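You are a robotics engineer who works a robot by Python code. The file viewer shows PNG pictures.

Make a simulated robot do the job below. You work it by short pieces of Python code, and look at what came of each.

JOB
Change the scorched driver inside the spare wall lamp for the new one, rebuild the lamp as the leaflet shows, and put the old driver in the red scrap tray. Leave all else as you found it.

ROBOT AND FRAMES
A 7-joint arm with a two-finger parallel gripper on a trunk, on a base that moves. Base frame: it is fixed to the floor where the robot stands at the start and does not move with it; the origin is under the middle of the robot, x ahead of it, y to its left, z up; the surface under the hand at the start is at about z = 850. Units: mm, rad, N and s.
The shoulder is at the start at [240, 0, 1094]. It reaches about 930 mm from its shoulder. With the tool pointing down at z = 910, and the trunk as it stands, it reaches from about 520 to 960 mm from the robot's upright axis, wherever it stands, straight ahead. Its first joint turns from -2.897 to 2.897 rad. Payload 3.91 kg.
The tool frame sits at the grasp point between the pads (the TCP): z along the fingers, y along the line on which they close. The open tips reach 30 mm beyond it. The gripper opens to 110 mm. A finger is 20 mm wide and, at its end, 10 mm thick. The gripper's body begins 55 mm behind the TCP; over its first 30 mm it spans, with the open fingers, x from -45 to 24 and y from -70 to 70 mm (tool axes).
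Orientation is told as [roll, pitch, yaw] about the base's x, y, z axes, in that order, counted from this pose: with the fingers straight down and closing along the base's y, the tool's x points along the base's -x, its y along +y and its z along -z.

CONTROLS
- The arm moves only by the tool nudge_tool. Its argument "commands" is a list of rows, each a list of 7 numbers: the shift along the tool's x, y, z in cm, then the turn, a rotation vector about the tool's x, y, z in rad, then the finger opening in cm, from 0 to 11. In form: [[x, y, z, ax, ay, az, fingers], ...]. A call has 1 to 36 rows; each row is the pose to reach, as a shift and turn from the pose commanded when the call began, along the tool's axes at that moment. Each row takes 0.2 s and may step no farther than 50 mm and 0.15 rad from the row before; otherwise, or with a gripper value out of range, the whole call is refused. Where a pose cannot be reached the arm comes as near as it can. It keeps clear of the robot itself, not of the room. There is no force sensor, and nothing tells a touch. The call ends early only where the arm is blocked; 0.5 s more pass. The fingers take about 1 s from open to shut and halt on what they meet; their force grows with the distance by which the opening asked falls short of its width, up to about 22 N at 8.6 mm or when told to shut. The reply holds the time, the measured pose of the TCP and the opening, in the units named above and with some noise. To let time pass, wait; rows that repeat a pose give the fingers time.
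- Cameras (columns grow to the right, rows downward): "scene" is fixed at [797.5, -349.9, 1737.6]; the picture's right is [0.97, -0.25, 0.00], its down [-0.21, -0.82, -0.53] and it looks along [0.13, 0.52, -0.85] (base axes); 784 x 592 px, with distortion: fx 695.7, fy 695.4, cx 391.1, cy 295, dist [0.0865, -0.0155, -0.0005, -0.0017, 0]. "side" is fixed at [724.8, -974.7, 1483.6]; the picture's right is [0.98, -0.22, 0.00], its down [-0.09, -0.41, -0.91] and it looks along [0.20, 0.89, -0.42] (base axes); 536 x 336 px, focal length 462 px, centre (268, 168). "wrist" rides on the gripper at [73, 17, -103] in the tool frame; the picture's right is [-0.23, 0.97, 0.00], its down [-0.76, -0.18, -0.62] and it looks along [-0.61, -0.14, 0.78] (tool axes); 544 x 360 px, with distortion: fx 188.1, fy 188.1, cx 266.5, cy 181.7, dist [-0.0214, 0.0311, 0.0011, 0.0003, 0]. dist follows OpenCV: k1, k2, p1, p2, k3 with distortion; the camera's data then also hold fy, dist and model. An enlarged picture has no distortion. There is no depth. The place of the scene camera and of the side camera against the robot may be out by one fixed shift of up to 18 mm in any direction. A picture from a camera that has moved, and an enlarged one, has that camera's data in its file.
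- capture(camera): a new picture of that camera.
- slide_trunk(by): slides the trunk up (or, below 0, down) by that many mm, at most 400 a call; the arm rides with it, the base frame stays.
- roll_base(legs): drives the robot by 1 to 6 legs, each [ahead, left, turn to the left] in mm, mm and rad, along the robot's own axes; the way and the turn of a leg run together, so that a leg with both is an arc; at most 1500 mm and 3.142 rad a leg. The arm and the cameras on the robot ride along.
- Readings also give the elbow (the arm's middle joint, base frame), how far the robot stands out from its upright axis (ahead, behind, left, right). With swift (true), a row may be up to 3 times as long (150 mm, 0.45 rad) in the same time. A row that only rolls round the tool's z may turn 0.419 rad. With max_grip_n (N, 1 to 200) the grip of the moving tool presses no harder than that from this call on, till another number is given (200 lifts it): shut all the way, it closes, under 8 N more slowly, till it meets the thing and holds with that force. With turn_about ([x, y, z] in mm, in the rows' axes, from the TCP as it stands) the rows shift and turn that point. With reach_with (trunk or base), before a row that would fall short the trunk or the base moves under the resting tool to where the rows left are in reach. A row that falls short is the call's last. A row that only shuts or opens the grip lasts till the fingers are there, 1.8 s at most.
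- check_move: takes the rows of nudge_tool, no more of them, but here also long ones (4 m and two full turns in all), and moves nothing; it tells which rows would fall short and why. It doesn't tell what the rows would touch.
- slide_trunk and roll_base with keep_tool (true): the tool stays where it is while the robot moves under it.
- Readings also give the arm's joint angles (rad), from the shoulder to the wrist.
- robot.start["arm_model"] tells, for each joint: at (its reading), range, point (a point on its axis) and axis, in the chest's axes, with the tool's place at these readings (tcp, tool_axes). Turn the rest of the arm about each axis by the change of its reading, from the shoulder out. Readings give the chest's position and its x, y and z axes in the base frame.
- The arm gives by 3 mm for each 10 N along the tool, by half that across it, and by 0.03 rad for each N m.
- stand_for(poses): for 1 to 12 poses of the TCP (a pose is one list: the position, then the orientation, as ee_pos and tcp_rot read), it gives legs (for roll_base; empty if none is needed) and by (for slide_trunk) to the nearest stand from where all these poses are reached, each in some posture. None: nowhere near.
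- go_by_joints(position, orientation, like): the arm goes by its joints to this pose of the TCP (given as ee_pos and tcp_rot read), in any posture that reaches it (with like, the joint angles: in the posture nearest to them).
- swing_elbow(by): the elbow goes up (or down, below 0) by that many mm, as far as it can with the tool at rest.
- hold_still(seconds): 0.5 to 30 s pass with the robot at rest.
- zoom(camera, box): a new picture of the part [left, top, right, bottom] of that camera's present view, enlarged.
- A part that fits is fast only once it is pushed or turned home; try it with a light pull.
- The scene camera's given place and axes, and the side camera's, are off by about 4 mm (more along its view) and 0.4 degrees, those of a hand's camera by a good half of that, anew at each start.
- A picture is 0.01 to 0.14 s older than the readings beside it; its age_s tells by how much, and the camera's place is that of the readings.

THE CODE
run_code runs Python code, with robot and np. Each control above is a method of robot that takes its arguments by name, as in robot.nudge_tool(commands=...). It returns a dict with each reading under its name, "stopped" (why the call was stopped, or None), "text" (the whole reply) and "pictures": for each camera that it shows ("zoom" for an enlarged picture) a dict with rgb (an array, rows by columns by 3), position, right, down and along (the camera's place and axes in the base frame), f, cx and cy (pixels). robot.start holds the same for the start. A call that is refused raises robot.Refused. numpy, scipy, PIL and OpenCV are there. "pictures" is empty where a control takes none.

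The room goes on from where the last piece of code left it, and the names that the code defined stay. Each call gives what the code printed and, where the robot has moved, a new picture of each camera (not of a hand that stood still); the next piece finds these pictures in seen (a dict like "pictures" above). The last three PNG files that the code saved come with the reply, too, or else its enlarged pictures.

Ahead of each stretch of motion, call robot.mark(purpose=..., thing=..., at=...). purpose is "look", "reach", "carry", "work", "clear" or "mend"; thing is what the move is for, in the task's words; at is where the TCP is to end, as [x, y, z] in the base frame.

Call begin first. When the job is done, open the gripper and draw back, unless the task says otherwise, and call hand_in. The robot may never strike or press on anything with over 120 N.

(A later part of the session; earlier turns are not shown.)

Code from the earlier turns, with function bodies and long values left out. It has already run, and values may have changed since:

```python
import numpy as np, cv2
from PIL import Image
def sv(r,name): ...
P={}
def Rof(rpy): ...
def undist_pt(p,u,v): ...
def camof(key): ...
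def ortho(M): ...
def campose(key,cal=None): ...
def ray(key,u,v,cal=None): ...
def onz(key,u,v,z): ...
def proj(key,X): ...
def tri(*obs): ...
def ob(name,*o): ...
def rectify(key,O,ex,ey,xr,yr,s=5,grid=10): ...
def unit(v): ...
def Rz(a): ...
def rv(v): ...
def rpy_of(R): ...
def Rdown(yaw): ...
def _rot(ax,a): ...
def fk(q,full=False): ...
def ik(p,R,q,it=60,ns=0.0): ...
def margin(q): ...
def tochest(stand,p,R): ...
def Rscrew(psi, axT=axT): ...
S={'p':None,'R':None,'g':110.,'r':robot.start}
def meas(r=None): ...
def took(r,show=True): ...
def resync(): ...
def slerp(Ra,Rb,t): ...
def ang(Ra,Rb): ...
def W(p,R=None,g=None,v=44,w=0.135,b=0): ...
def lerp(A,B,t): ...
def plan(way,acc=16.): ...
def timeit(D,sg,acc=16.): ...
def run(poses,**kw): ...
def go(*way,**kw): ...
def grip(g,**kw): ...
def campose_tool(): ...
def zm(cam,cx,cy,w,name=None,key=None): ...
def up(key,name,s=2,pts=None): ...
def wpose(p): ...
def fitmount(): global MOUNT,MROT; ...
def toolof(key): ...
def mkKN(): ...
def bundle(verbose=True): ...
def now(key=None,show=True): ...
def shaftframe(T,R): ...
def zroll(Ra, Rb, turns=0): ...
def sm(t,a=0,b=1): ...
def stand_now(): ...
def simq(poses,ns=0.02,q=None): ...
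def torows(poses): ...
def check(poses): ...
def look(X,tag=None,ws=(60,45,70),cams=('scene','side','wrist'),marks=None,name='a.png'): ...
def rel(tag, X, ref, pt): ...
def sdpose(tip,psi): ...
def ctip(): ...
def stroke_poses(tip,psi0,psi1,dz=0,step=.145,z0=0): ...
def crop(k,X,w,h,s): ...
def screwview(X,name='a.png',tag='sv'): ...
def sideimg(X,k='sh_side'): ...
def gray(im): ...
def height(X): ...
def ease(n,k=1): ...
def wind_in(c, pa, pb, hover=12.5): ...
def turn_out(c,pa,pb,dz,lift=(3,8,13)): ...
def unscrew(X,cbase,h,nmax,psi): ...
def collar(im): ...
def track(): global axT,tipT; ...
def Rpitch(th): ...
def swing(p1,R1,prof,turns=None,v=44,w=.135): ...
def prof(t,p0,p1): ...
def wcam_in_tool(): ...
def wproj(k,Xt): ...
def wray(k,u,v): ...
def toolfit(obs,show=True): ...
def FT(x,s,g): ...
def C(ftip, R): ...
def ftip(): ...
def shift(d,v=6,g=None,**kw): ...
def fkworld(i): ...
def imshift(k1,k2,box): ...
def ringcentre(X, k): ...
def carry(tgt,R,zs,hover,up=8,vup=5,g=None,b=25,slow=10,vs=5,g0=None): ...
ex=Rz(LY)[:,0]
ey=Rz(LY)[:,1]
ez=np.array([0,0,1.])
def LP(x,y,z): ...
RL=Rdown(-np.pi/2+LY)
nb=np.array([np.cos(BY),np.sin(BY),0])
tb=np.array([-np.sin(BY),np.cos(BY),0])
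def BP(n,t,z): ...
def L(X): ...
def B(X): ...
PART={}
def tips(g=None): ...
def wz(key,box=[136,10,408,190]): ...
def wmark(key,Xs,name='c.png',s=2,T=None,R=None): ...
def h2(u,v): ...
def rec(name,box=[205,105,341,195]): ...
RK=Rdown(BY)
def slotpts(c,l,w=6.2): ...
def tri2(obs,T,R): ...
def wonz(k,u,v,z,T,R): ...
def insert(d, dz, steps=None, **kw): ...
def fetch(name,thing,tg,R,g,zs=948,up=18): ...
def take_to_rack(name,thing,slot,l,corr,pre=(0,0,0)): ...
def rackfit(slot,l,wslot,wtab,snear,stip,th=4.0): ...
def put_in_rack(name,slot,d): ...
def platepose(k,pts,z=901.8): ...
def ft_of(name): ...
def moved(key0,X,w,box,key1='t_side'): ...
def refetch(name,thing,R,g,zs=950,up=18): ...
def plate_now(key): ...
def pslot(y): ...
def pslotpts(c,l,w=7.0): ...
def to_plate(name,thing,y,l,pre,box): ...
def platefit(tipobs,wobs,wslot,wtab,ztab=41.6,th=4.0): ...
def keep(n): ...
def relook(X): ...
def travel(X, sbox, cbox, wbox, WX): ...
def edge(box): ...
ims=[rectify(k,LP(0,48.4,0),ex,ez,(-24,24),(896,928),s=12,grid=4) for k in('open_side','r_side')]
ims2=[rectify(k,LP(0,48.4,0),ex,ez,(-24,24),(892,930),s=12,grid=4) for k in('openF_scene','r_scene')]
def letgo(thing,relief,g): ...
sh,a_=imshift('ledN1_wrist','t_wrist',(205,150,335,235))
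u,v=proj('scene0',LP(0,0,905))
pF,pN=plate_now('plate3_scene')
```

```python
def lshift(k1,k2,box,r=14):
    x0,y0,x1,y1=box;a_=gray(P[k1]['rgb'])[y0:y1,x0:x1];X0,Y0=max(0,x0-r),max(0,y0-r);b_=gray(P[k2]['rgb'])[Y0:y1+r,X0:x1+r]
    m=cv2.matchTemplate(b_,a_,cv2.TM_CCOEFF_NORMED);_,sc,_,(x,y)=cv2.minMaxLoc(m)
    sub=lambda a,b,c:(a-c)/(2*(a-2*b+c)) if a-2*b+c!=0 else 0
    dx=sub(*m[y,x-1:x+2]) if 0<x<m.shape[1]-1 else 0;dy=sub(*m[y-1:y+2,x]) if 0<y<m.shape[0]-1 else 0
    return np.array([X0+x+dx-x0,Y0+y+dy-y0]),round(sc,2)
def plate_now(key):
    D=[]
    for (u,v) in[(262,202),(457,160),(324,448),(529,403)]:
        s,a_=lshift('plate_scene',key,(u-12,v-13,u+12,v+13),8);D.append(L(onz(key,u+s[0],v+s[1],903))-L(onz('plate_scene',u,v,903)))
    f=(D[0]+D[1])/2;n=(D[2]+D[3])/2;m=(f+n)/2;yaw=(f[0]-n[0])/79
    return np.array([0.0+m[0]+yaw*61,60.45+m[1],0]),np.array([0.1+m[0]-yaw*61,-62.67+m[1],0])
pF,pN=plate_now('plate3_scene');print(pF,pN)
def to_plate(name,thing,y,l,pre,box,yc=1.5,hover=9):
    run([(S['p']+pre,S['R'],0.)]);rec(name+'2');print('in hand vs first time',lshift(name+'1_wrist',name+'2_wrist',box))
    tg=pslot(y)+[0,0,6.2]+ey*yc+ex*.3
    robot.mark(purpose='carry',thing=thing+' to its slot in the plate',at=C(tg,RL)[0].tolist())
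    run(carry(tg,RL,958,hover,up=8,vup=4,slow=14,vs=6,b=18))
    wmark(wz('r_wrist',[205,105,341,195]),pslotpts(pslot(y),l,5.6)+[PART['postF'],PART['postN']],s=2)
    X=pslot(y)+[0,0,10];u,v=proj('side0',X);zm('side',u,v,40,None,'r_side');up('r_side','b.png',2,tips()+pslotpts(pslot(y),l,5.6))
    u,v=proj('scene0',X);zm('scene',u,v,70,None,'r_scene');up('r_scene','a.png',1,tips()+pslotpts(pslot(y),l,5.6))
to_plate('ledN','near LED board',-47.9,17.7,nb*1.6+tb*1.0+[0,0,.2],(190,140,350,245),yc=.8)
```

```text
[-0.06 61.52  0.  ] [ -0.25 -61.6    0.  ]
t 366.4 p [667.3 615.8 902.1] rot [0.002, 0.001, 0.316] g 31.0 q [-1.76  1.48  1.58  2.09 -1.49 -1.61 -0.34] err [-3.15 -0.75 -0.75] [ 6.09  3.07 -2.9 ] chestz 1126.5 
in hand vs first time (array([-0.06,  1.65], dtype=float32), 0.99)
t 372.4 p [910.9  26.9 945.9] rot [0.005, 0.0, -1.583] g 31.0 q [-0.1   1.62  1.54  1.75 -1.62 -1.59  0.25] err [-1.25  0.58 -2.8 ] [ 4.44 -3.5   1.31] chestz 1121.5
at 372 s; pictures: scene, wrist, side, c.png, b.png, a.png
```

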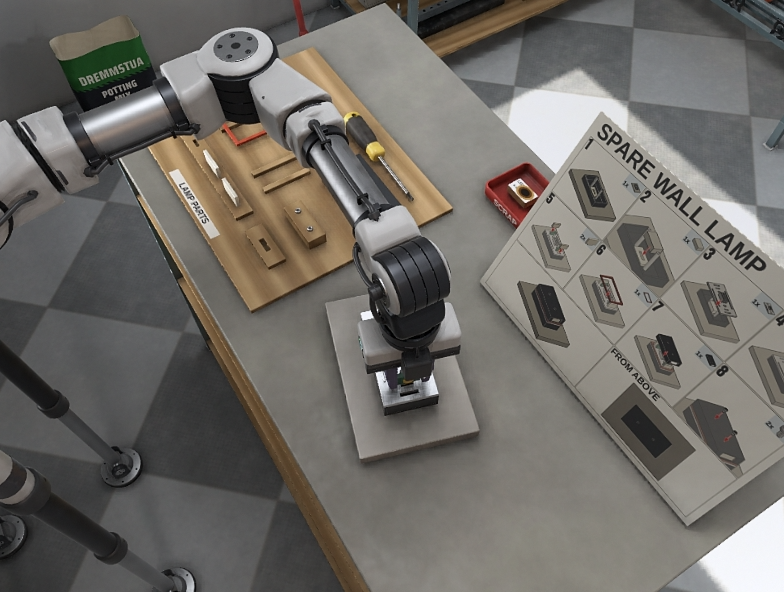

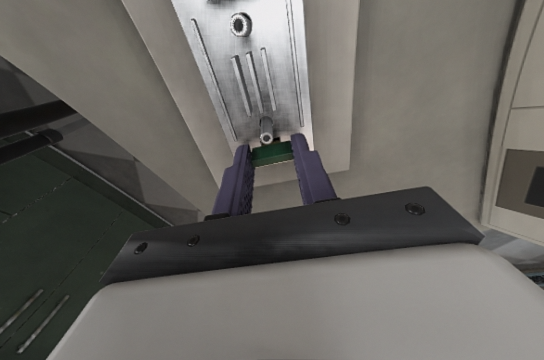

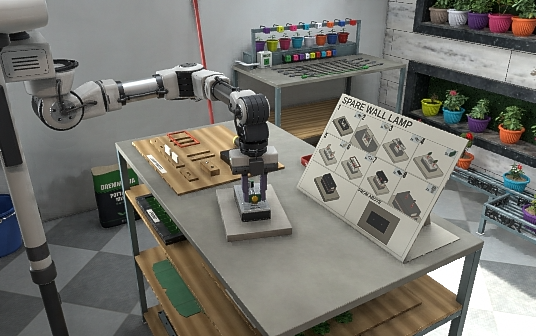

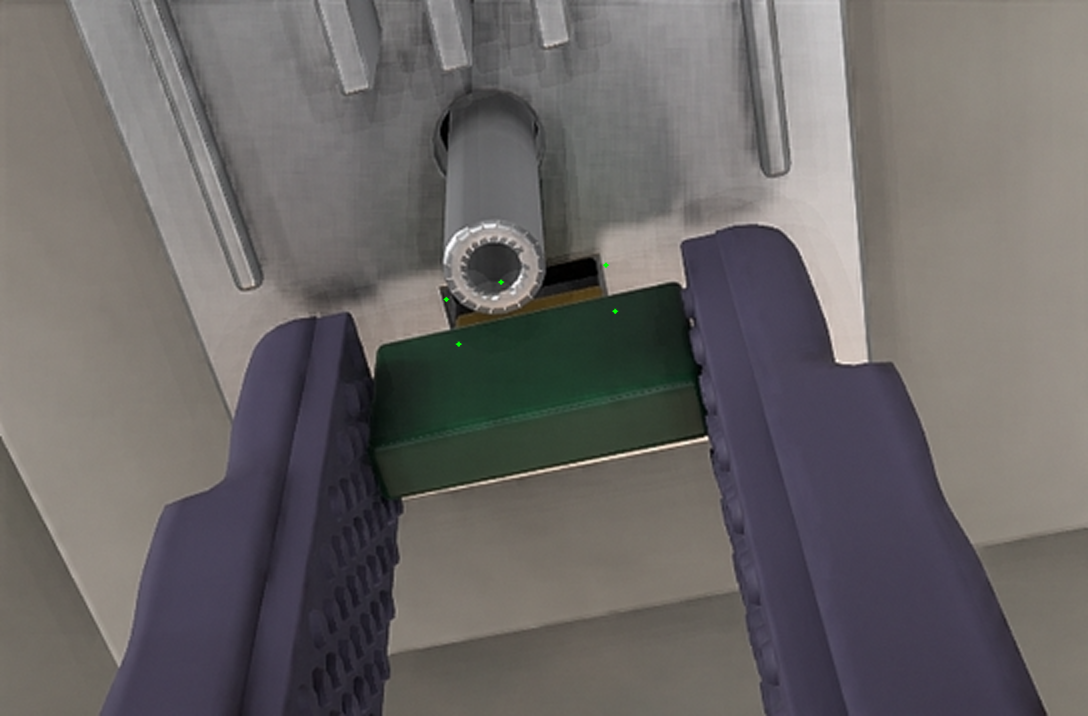

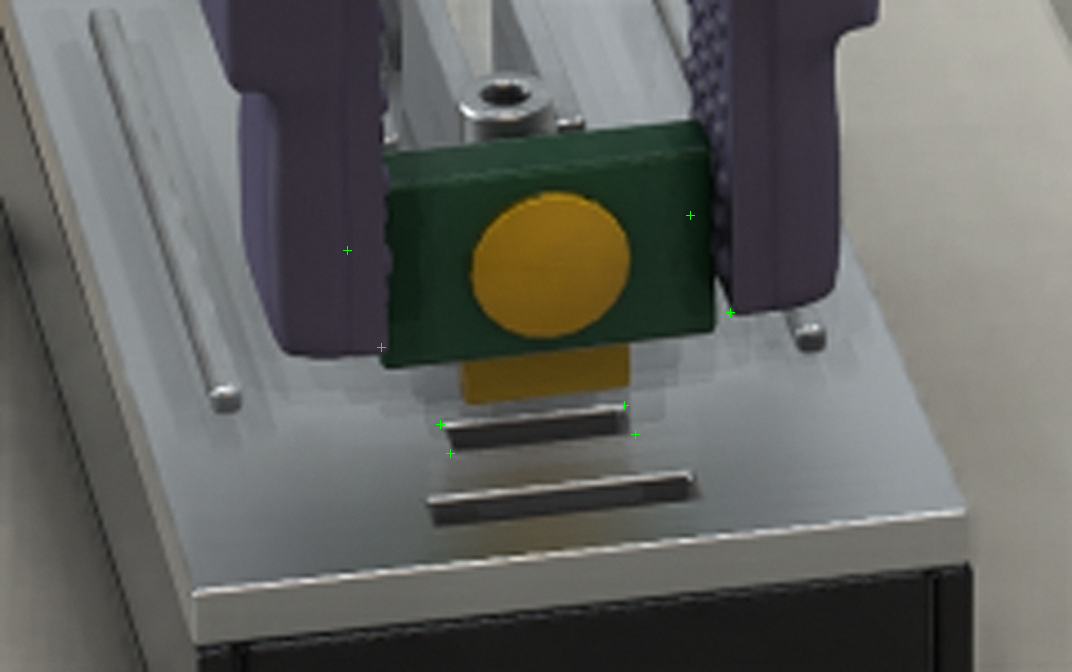

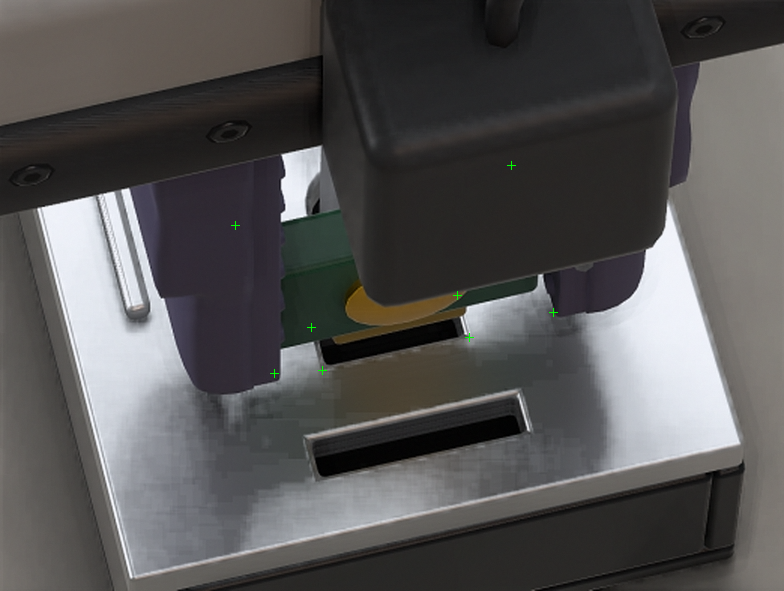

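```python
def nearfit(stab,ctab,cslot,th=4.1,sw=5.6):
    X=[tri(('r_side',*h2(*a_)),('r_scene',*b_)) for a_,b_ in zip(stab,ctab)];print([(L(x),e) for x,e in X])
    Y=[L(onz('r_scene',*p,901.8)) for p in cslot];print(Y)
    d=np.mean([L(x) for x,e in X],0)+[0,th/2,0]-np.mean(Y,0)-[0,sw/2,0];print('tab-slot',d);return d
d=nearfit([(464,406),(631,386)],[(335,346),(467,316)],[(323,369),(469,336)])
T,R=toolfit([('r_side',*h2(383,352),FT(-1,-1,31)),('r_side',*h2(735,315),FT(-1,1,31)),('r_scene',280,381,FT(-1,-1,31)),('r_wrist',*h2(494,267),PART['postN'])])
dw=L(wonz('r_wrist',*h2(600,287),901.8+d[2],T,R))-L(wonz('r_wrist',*h2(601,253),901.8,T,R))+[17.7/2-15.8/2,2.8-2.05,0];print('by wrist',dw)
def push_home(thing,d,tablen=5.7,over=5.5):
    robot.mark(purpose='work',thing=thing+': push it home',at=(S['p']+[0,0,-d[2]-tablen]).tolist())
    p0=S['p'].copy();c=-ex*d[0]-ey*d[1];dz=d[2]+tablen
    zs=[min(1.,d[2]*.3),d[2]-.8,d[2]+1.2,d[2]+3.5,dz+.3]
    run([(p0+c*(.8 if i==0 else 1)-[0,0,z],S['R'],0.) for i,z in enumerate(zs)])
assert np.abs(d[:2]).max()<2 and np.abs(dw[:2]-d[:2]).max()<.7
d[:2]=(d[:2]+dw[:2])/2
push_home('near LED board',d)
relook(pslot(-47.9)+[0,0,10])
s,a_=imshift('q_side','r_side',(225,85,325,175));X=LP(0,-51,915);k=(proj('r_side',X-ez)-proj('r_side',X))[1];print('went down',s/k,a_,'of',d[2]+5.7)
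Image.fromarray(np.hstack([P['r_wrist']['rgb'][:336],P['r_side']['rgb']])).save('a.png')
```

```text
[(array([ -7.55, -50.2 , 906.39]), [0.07, 0.07]), (array([  8.33, -50.24, 906.71]), [0.0, 0.0])]
[array([ -8.96, -50.68, 901.8 ]), array([  8.63, -50.59, 901.8 ])]
tab-slot [ 0.56 -0.34  4.75]
fit err [-0.01 -1.9  -1.41] [4.65 1.5  0.08] tip err [-0.06 -1.76 -1.41] res [ 0.3 -0.1 -0.   0.  -0.2  0.1  0.1  0. ]
by wrist [ 0.27 -0.77  4.75]
t 373.6 p [911.3  26.9 937.8] rot [0.005, 0.0, -1.583] g 31.0 q [-0.1   1.61  1.55  1.75 -1.61 -1.58  0.24] err [-0.44  0.02 -0.15] [ 4.44 -3.5   1.31] chestz 1121.5 
went down [-0.52  9.8 ] 0.94 of 10.4513946813566
at 374 s; pictures: scene, wrist, side, a.png
```

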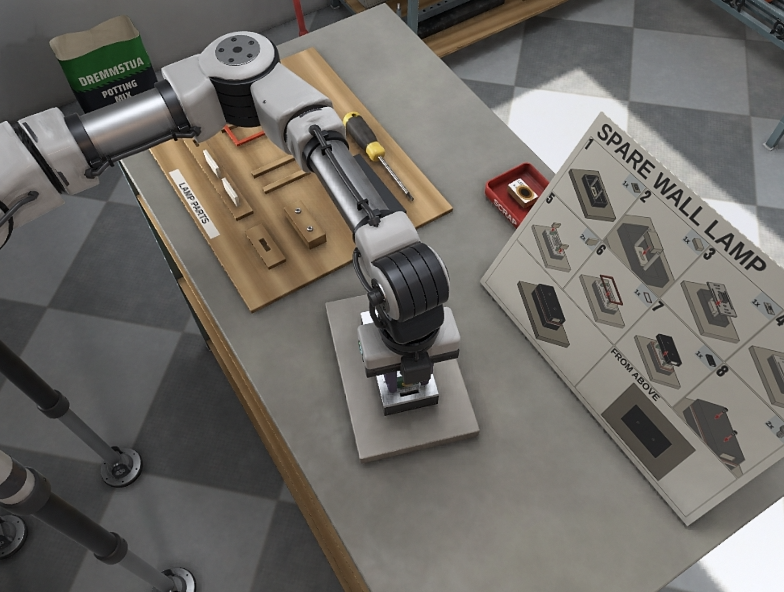

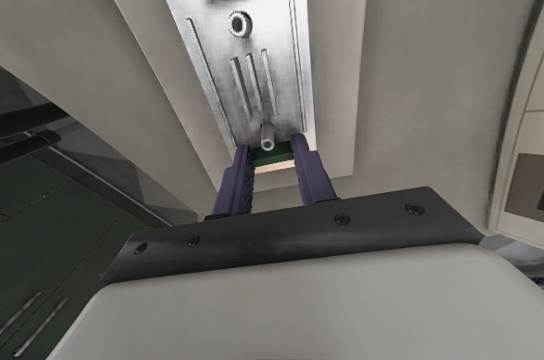

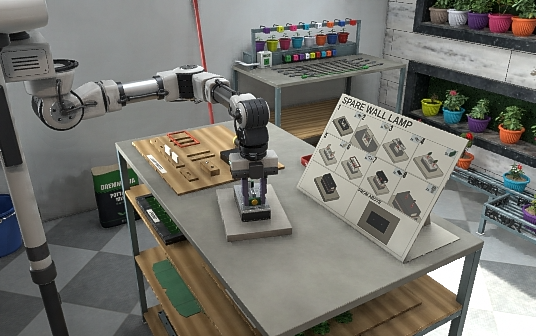

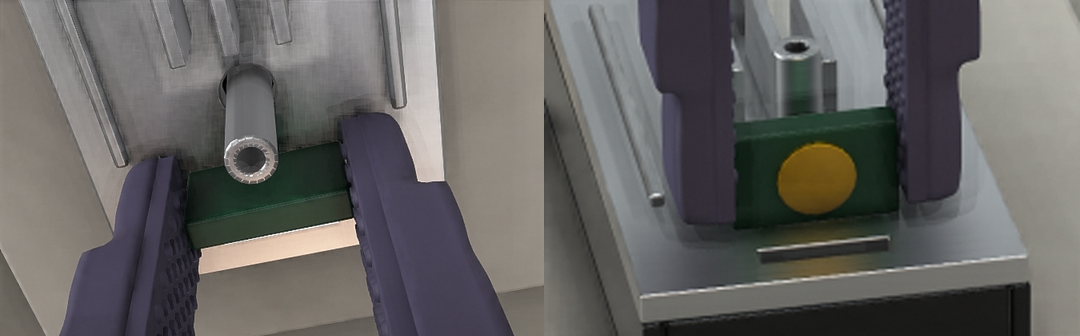

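```python
go(W(S['p']+[0,0,-5],S['R'],v=2))
relook(pslot(-47.9)+[0,0,10]);print('further',edge((225,135,325,220)))
ims=[rectify(k,LP(0,-51,0),ex,ez,(-24,24),(896,928),s=10,grid=4) for k in('ledN0_side','r_side')]
Image.fromarray(np.hstack(ims)).save('b.png')
letgo('near LED board',5.5,42)
refetch('difF','far diffuser',RK,54)
rec('t');print(lshift('difF1_wrist','t_wrist',(150,130,400,270),20))
u,v=proj('scene0',LP(0,0,905));zm('scene',u,v,160,None,'plate4_scene')
pF,pN=plate_now('plate4_scene');print(pF,pN)
Image.fromarray(np.hstack([P['difF1_wrist']['rgb'],P['t_wrist']['rgb']])).save('a.png')
```

```text
t 374.5 p [911.2  26.6 937.7] rot [0.005, 0.002, -1.583] g 31.0 q [-0.1   1.61  1.55  1.75 -1.61 -1.59  0.25] err [-0.54 -0.28  4.75] [ 6.43 -3.52  1.3 ] chestz 1121.6 
further (array([-0.12,  0.16]), 1.0)
t 375.6 p [910.8  26.6 937.8] rot [0.001, -0.006, -1.583] g 42.0 q [-0.1   1.6   1.54  1.75 -1.61 -1.58  0.25] err [-0.94 -0.28 -0.65] [-1.51  0.58  1.3 ] chestz 1121.2 
t 380.7 p [708.9 492.2 901.5] rot [0.0, 0.003, 0.316] g 53.9 q [-1.59  1.53  1.61  2.32 -1.52 -1.57 -0.74] err [-0.29 -0.67 -1.7 ] [ 3.57  4.34 -2.9 ] chestz 1124.6 
(array([ 7.8 , -0.19], dtype=float32), 0.96)
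[-0.26 60.81  0.  ] [ -0.83 -62.31   0.  ]
at 381 s; pictures: scene, wrist, side, b.png, a.png
```

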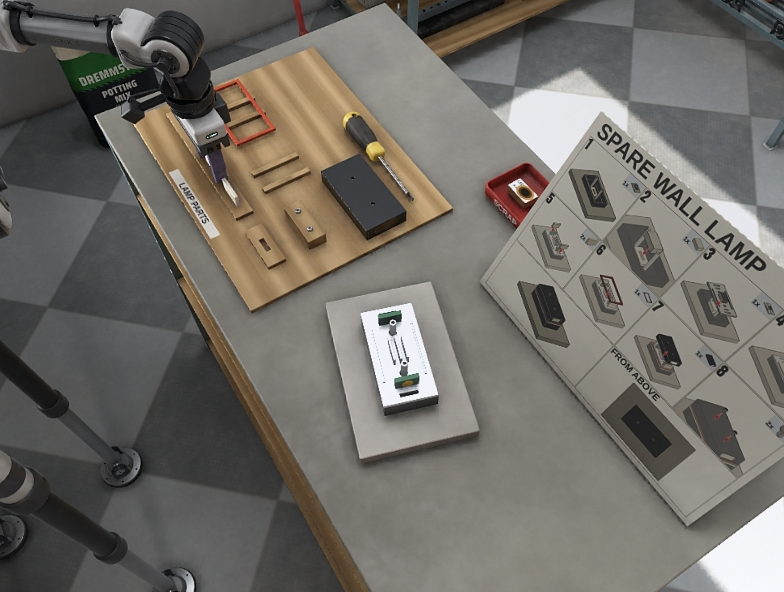

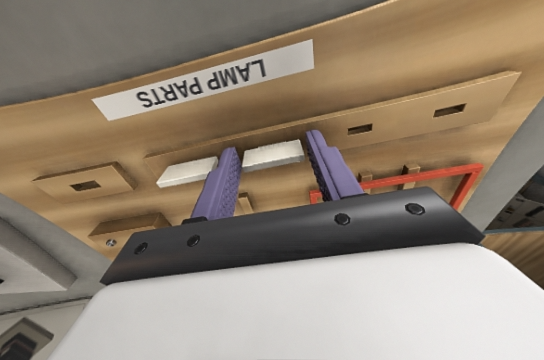

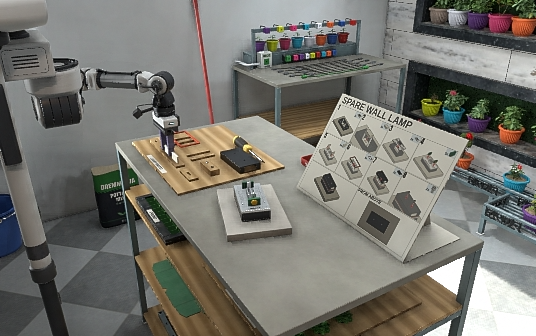

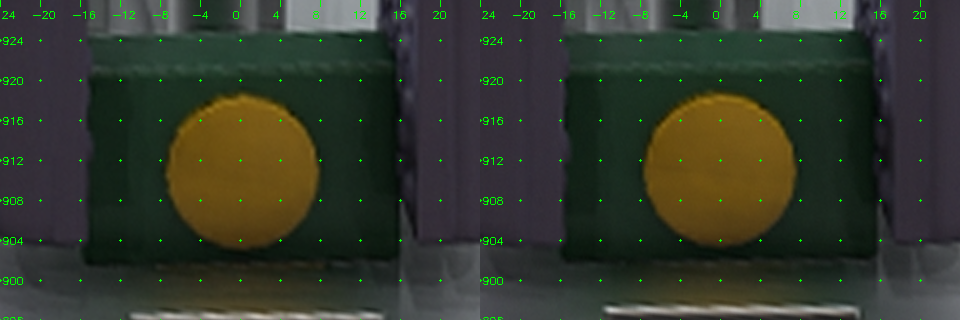

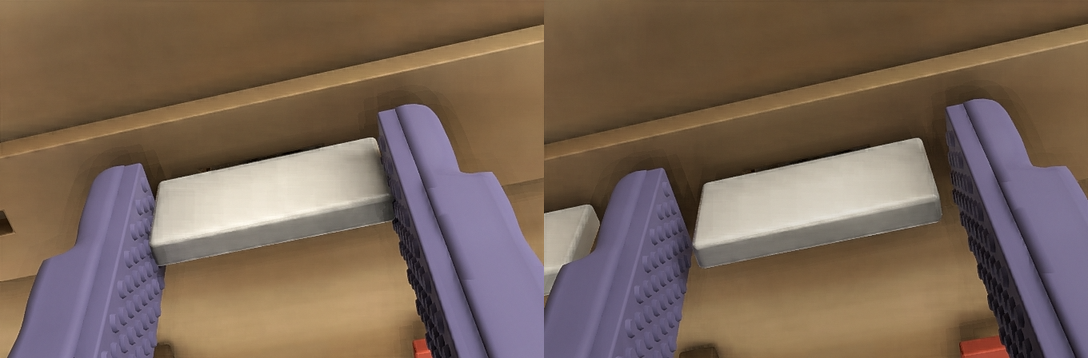

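```python
to_plate('difF','far diffuser',61.56,26,nb*.3,(150,130,400,270),yc=2.0)
```

```text
t 382.0 p [708.9 492.3 901.4] rot [0.0, 0.003, 0.316] g 45.2 q [-1.59  1.53  1.61  2.32 -1.52 -1.57 -0.74] err [-0.58 -0.67 -1.8 ] [ 3.57  4.34 -2.9 ] chestz 1124.6 
in hand vs first time (array([-0.05,  1.94], dtype=float32), 1.0)
t 387.2 p [912.7 137.2 947.2] rot [0.004, -0.002, -1.583] g 45.2 q [-0.38  1.62  1.51  1.89 -1.63 -1.61  0.39] err [-0.85  0.94 -1.5 ] [ 2.45 -2.47  1.31] chestz 1115.3
at 387 s; pictures: scene, wrist, side, c.png, b.png, a.png
```

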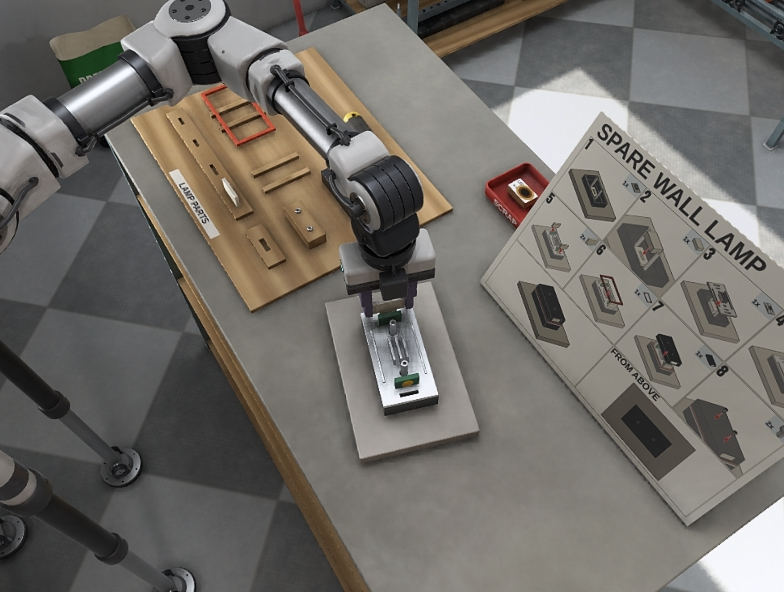

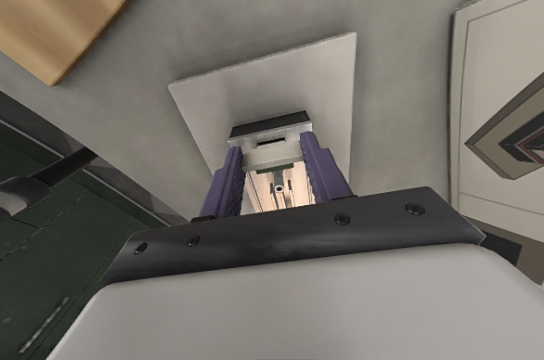

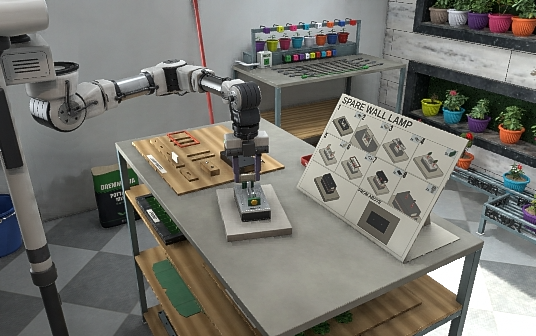

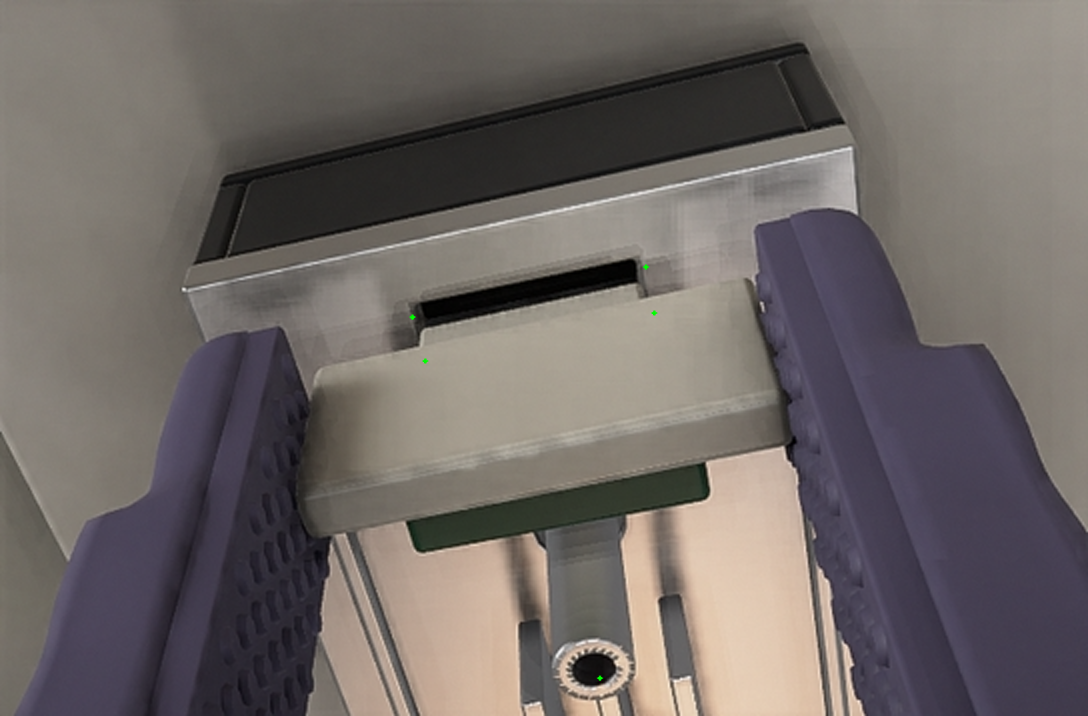

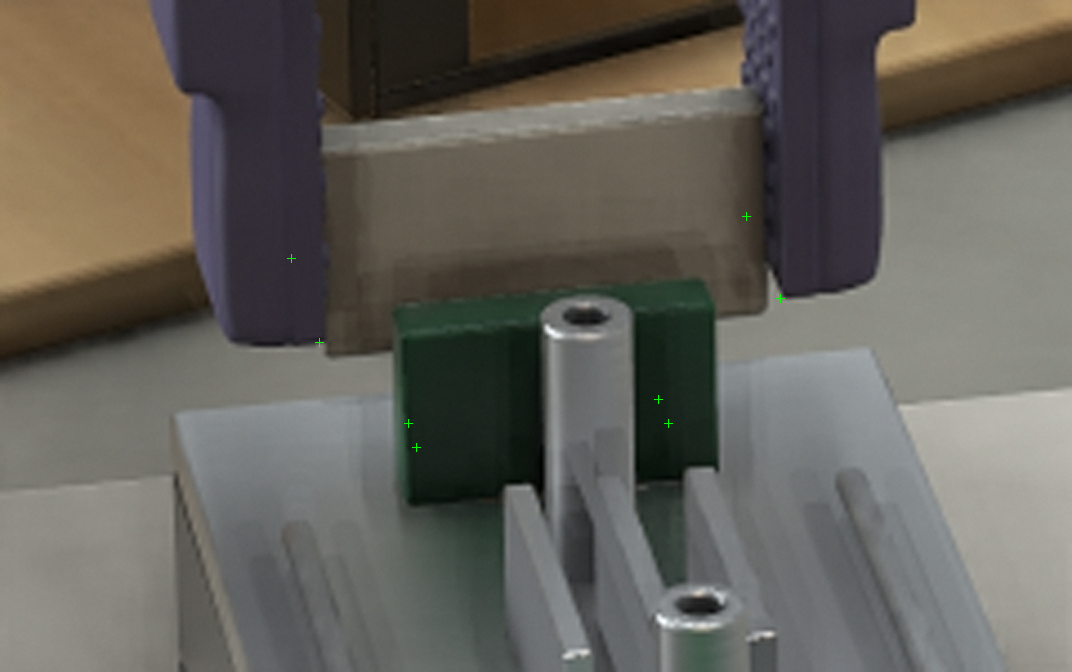

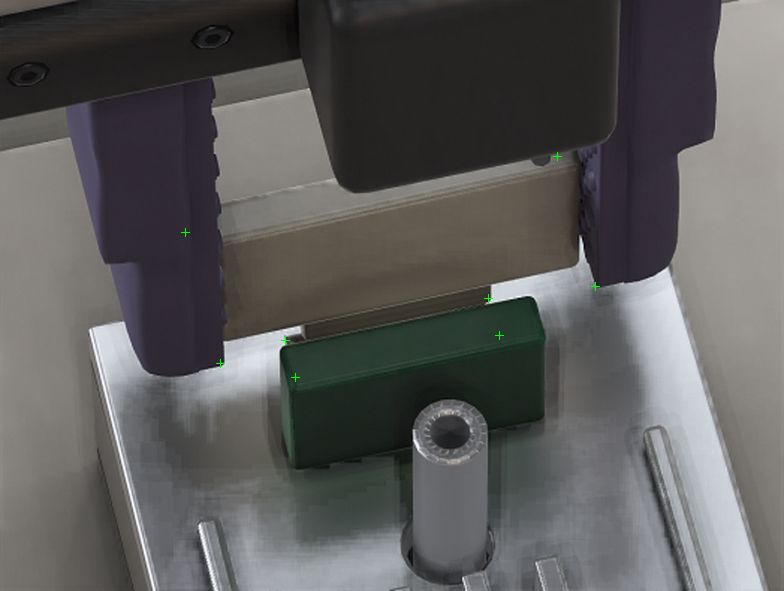

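```python
g=45.2
T,R=toolfit([('r_side',*h2(325,344),FT(-1,-1,g)),('r_side',*h2(785,297),FT(-1,1,g)),('r_scene',224,367,FT(-1,-1,g)),('r_scene',598,286,FT(-1,1,g)),('r_wrist',*h2(594,668),PART['postF'])])
Xs,e=tri(('r_side',*h2(767,312)),('r_scene',579,264));print(L(Xs),e,R.T@(Xs-T))
z=Xs[2]-5.7
X=[L(wonz('r_wrist',*h2(*w),z,T,R)) for w in[(420,330),(637,282)]];Y=[L(wonz('r_wrist',*h2(*w),901.8,T,R)) for w in[(411,303),(641,253)]];print(X,Y)
d=np.mean(X,0)-[0,2.05,0]-np.mean(Y,0)+[0,2.8,0];d2=L(Xs)+[-23,2.9,-5.7]-L(pslot(61.56));print(d,d2)
assert np.abs(d[:2]).max()<2 and np.abs(d2[:2]-d[:2]).max()<.8
d[:2]=(d[:2]+d2[:2])/2
push_home('far diffuser',d)
relook(pslot(61.56)+[0,0,10])
s,a_=imshift('q_side','r_side',(150,40,400,90));X=LP(0,59,925);k=(proj('r_side',X-ez)-proj('r_side',X))[1];print('went down',s/k,a_,'of',d[2]+5.7)
Image.fromarray(np.hstack([P['r_wrist']['rgb'][:336],P['r_side']['rgb']])).save('a.png')
```

```text
fit err [ 0.06 -1.43 -1.22] [4.31 0.21 2.13] tip err [ 0.05 -1.3  -1.22] res [-0.1 -0.3 -0.   0.  -0.  -0.   0.2  0.3  0.1  0.2]
[ 23.27  59.3  912.78] [0.09, 0.09] [-2.71 22.91 34.73]
[array([-11.69,  63.36, 907.08]), array([ 11.88,  63.6 , 907.08])] [array([-12.7 ,  64.12, 901.8 ]), array([ 12.85,  64.21, 901.8 ])]
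[0.02 0.07 5.28] [0.54 1.39 5.28]
Traceback (most recent call last):
  File "code113", line 8, in <module>
    assert np.abs(d[:2]).max()<2 and np.abs(d2[:2]-d[:2]).max()<.8
           ^^^^^^^^^^^^^^^^^^^^^^^^^^^^^^^^^^^^^^^^^^^^^^^^^^^^^^^
AssertionError
at 387 s; pictures: none, as the robot has not moved
```

```python
d=np.array([0.25,0.4,5.1])
push_home('far diffuser',d)
relook(pslot(61.56)+[0,0,10])
s,a_=imshift('q_side','r_side',(150,40,400,90));X=LP(0,59,925);k=(proj('r_side',X-ez)-proj('r_side',X))[1];print('went down',s/k,a_,'of',d[2]+5.7)
Image.fromarray(np.hstack([P['r_wrist']['rgb'][:336],P['r_side']['rgb']])).save('a.png')
```

```text
t 388.6 p [911.7 135.  936.5] rot [0.004, -0.002, -1.583] g 45.2 q [-0.38  1.6   1.53  1.89 -1.61 -1.6   0.38] err [-1.59 -0.86 -1.1 ] [ 2.45 -2.47  1.31] chestz 1115.3 
went down [-0.5   0.17] 0.72 of 10.8
at 389 s; pictures: scene, wrist, side, a.png
```

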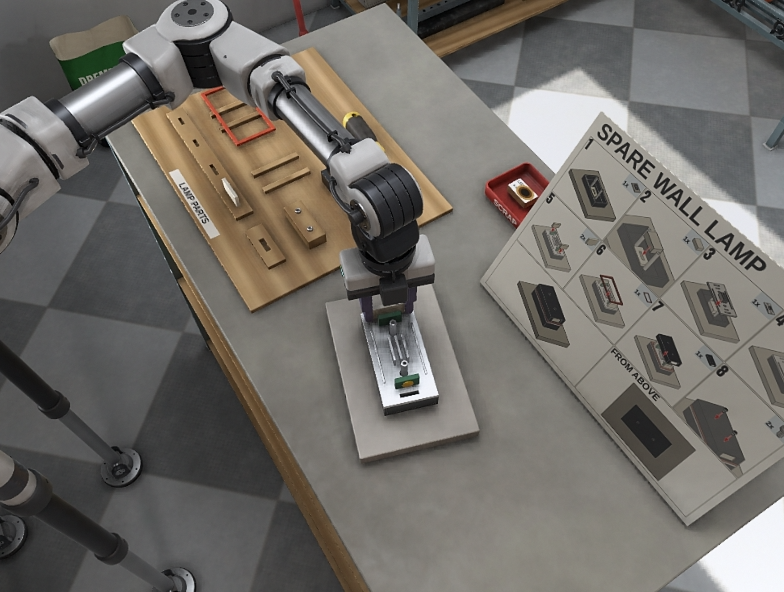

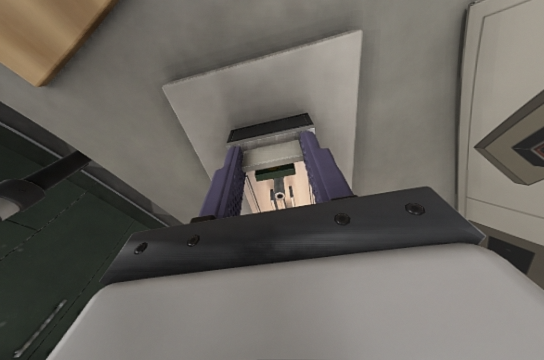

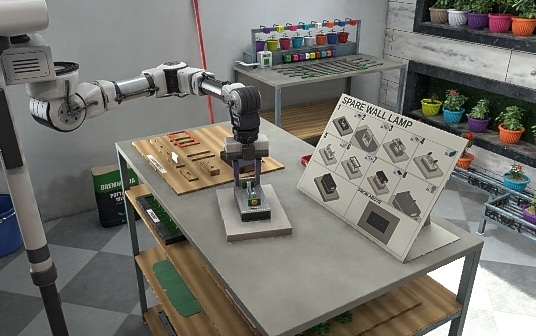

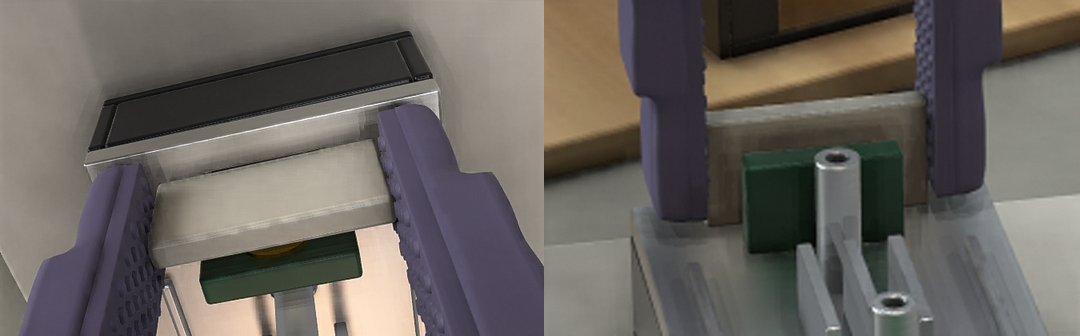

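```python
go(W(S['p']+[0,0,-5],S['R'],v=2))
relook(pslot(61.56)+[0,0,10]);print('further',lshift('q_side','r_side',(165,115,200,225),6))
ims=[rectify(k,LP(0,58.8,0),ex,ez,(-30,30),(896,932),s=9,grid=4) for k in('difF0_side','r_side')]
Image.fromarray(np.hstack(ims)).save('b.png')
letgo('far diffuser',5.3,56)
refetch('difN','near diffuser',RK,56)
rec('t')
u,v=proj('scene0',LP(0,0,905));zm('scene',u,v,160,'c.png','plate5_scene')
pF,pN=plate_now('plate5_scene');print(pF,pN)
Image.fromarray(np.hstack([P['difN1_wrist']['rgb'],P['t_wrist']['rgb']])).save('a.png')
```

```text
t 389.4 p [911.3 135.1 936.5] rot [0.002, -0.002, -1.583] g 45.2 q [-0.38  1.6   1.53  1.89 -1.61 -1.6   0.38] err [-1.99 -0.76  3.9 ] [ 2.47 -0.47  1.3 ] chestz 1115.7 
further (array([-0.29,  0.02], dtype=float32), 1.0)
t 390.5 p [911.7 134.4 936. ] rot [0.002, -0.002, -1.583] g 56.0 q [-0.38  1.6   1.53  1.89 -1.61 -1.6   0.38] err [-1.59 -1.46 -1.9 ] [ 2.47 -0.47  1.3 ] chestz 1115.5 
t 395.5 p [728.2 424.6 901.7] rot [-0.004, 0.001, 0.316] g 56.0 q [-1.43  1.59  1.59  2.4  -1.57 -1.54 -0.98] err [-2.44 -0.88 -1.89] [ 0.39  1.19 -2.9 ] chestz 1113.2 
[-0.16 60.23  0.  ] [ -0.72 -62.89   0.  ]
at 396 s; pictures: scene, wrist, side, b.png, c.png, a.png
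```

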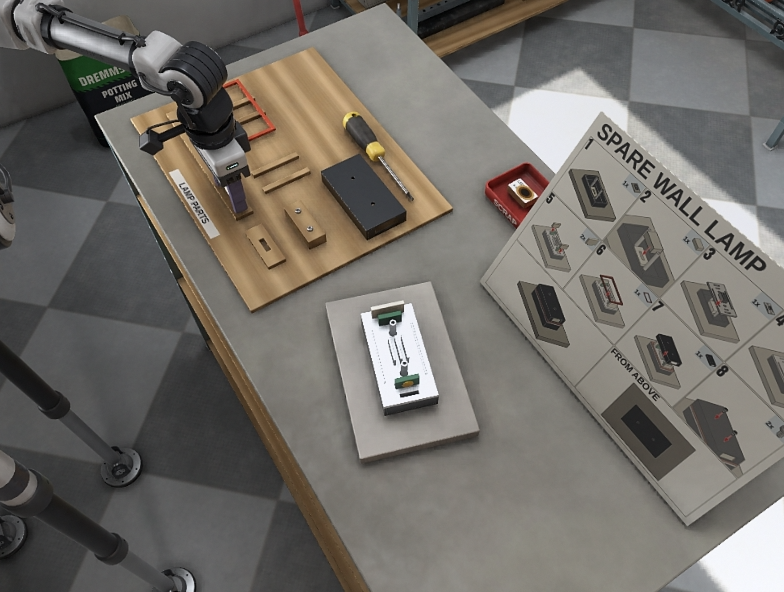

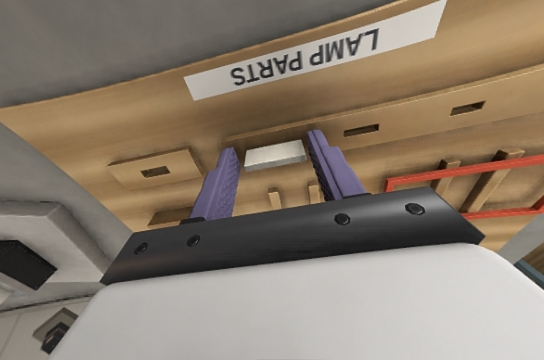

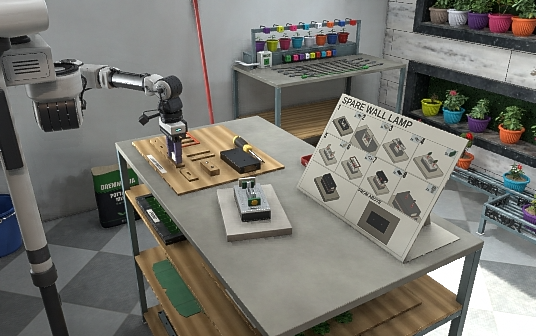

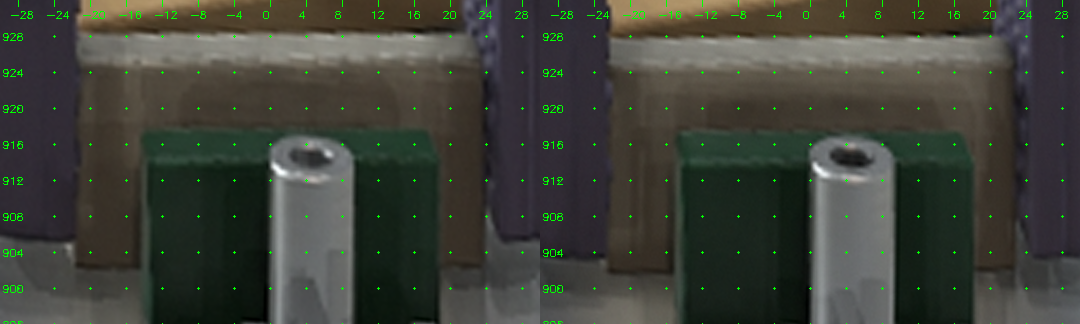

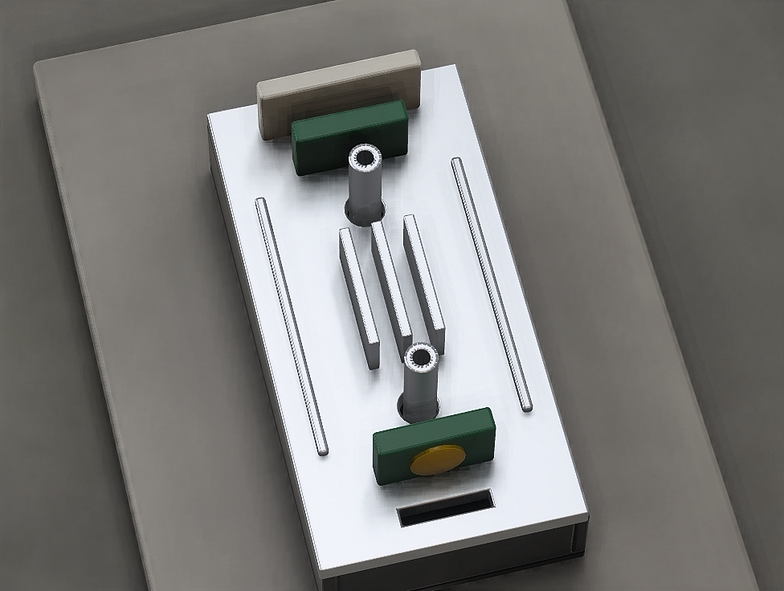

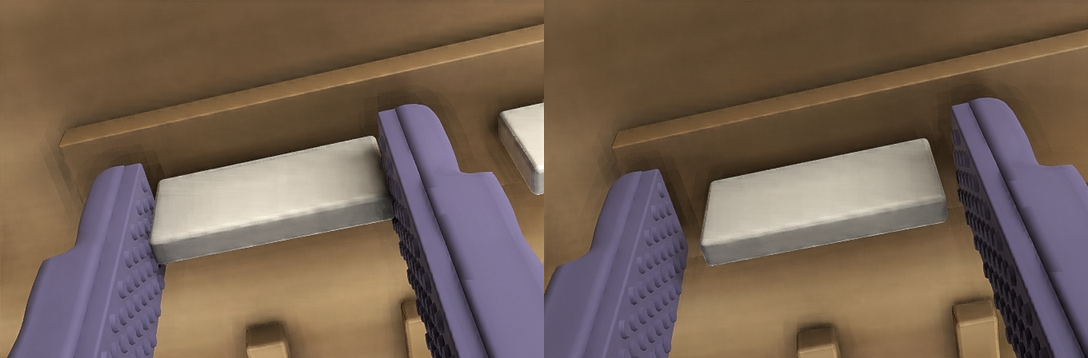

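```python
print(now() if callable(now) else now)
```

```text
now [729.48 425.36 901.86] err [-1.16 -0.11 -1.73] [-1.03 -0.3  -1.45]
(array([729.48, 425.36, 901.86]), array([[-0.95, -0.31,  0.  ],
       [-0.31,  0.95, -0.01],
       [ 0.  , -0.01, -1.  ]]))
at 396 s; pictures: none, as the robot has not moved
```

```python
robot.mark(purpose='reach',thing='near diffuser',at=S['p'].tolist())
to_plate('difN','near diffuser',-61.56,26, tb*1.3+nb*0.7,(150,130,400,270),yc=1.2)
print(S['r']['grip_width']);now()
```

```text
t 396.7 p [729.1 426.4 902.7] rot [-0.004, 0.001, 0.316] g 44.9 q [-1.43  1.59  1.59  2.4  -1.57 -1.54 -0.97] err [-1.8  -0.53 -0.89] [ 0.39  1.19 -2.9 ] chestz 1113.2 
in hand vs first time (array([0.74, 3.35], dtype=float32), 1.0)
t 401.9 p [910.8   9.8 946. ] rot [0.0, 0.001, -1.582] g 44.9 q [-0.06  1.63  1.53  1.72 -1.63 -1.6   0.23] err [-0.67 -1.97 -2.7 ] [5.5  1.49 2.3 ] chestz 1115.6 
44.9
now [910.34  10.55 945.07] err [-1.13 -1.22 -3.63] [4.57 0.56 1.71]
at 402 s; pictures: scene, wrist, side, c.png, b.png, a.png
```

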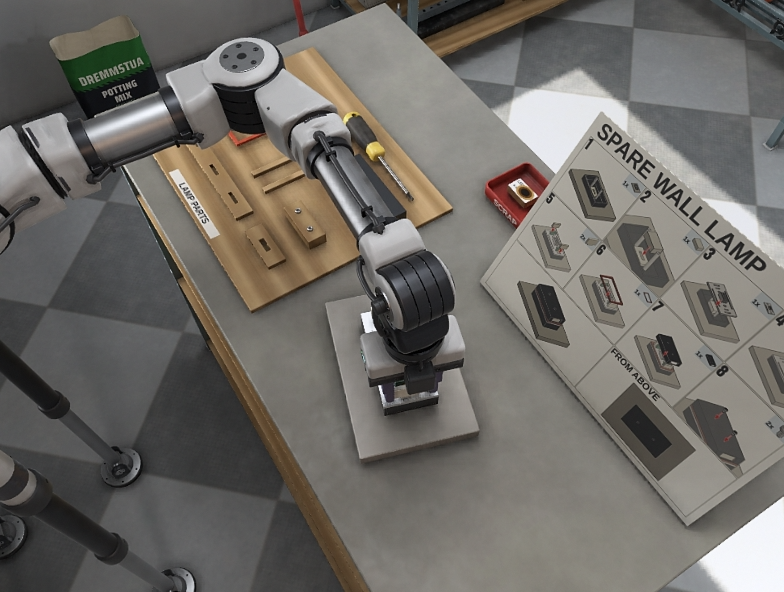

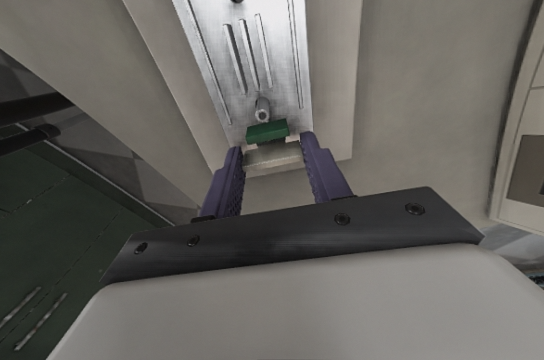

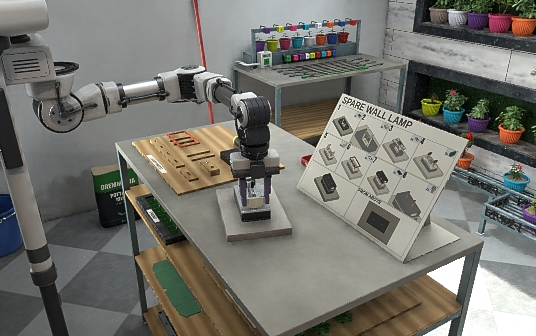

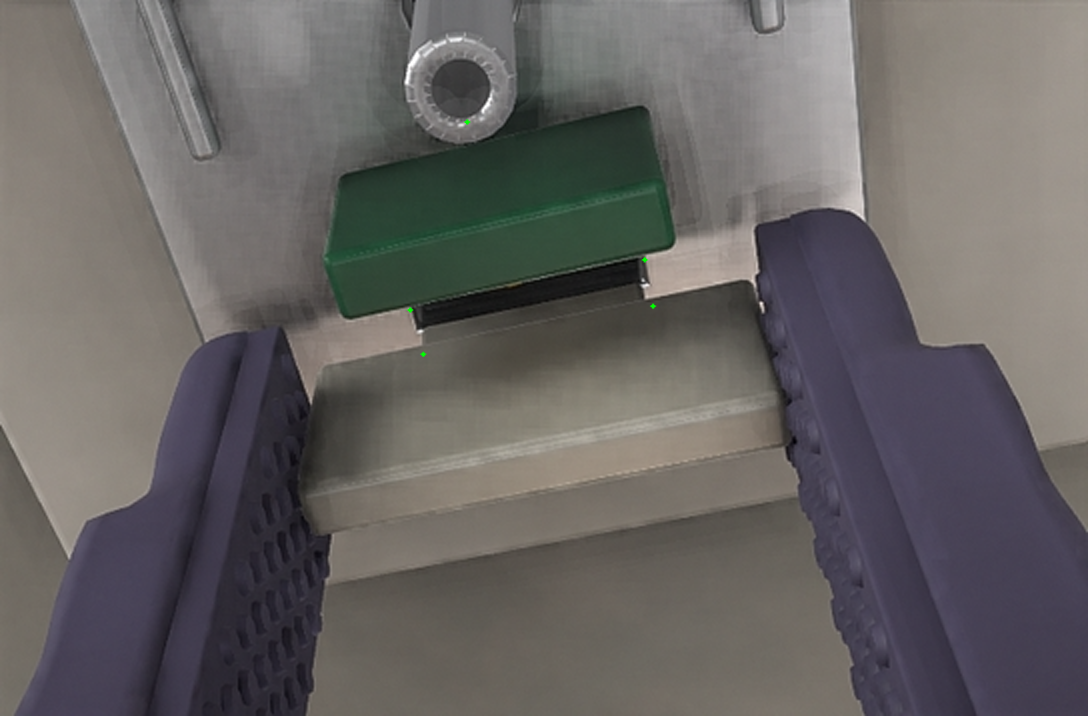

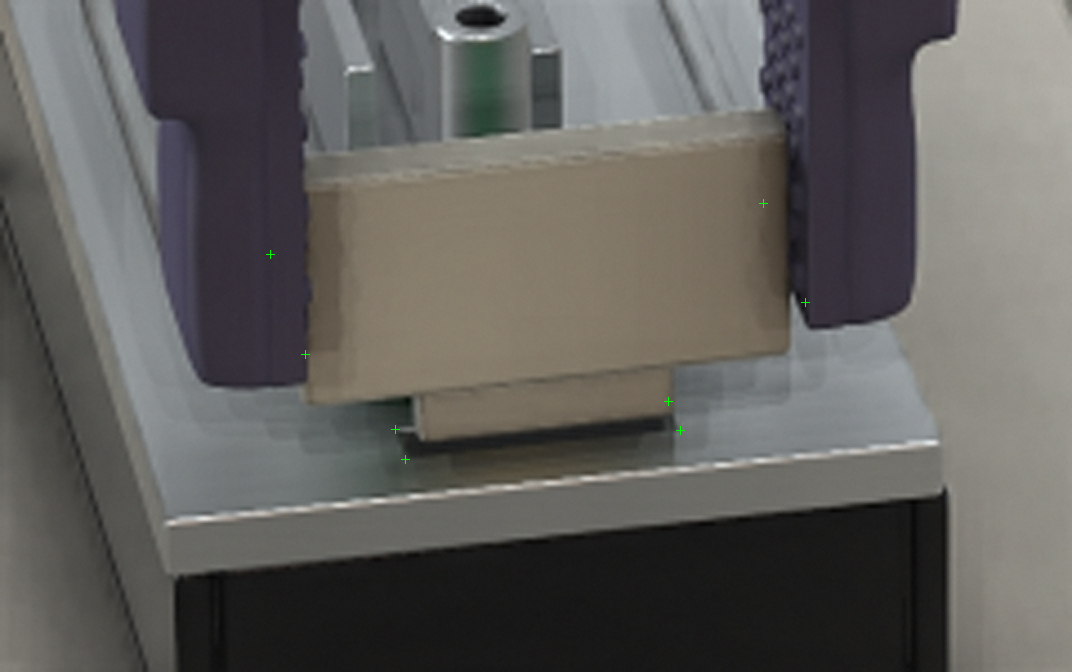

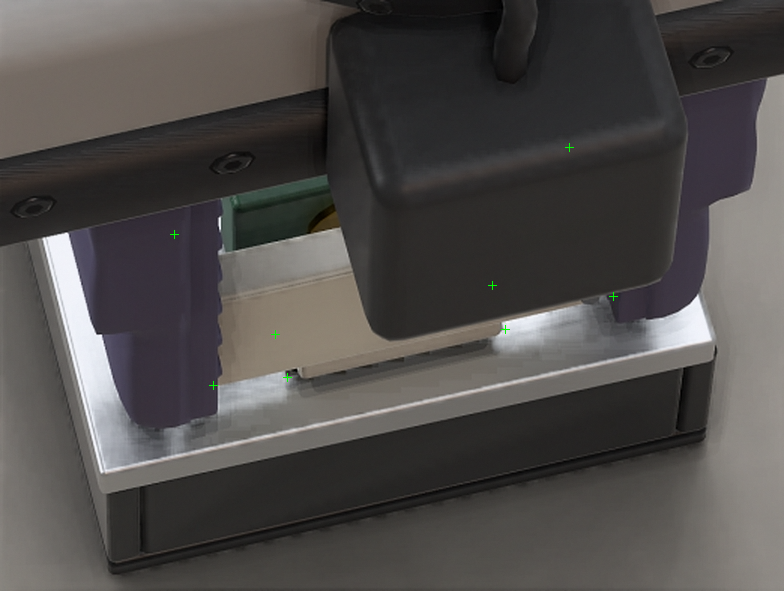

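```python
X=pslot(-61.56)+[0,0,2];u,v=proj('scene0',X);zm('scene',u,v,30,None,'r2_scene');up('r2_scene','a.png',1,[])
```

```text
at 402 s; pictures: a.png
```

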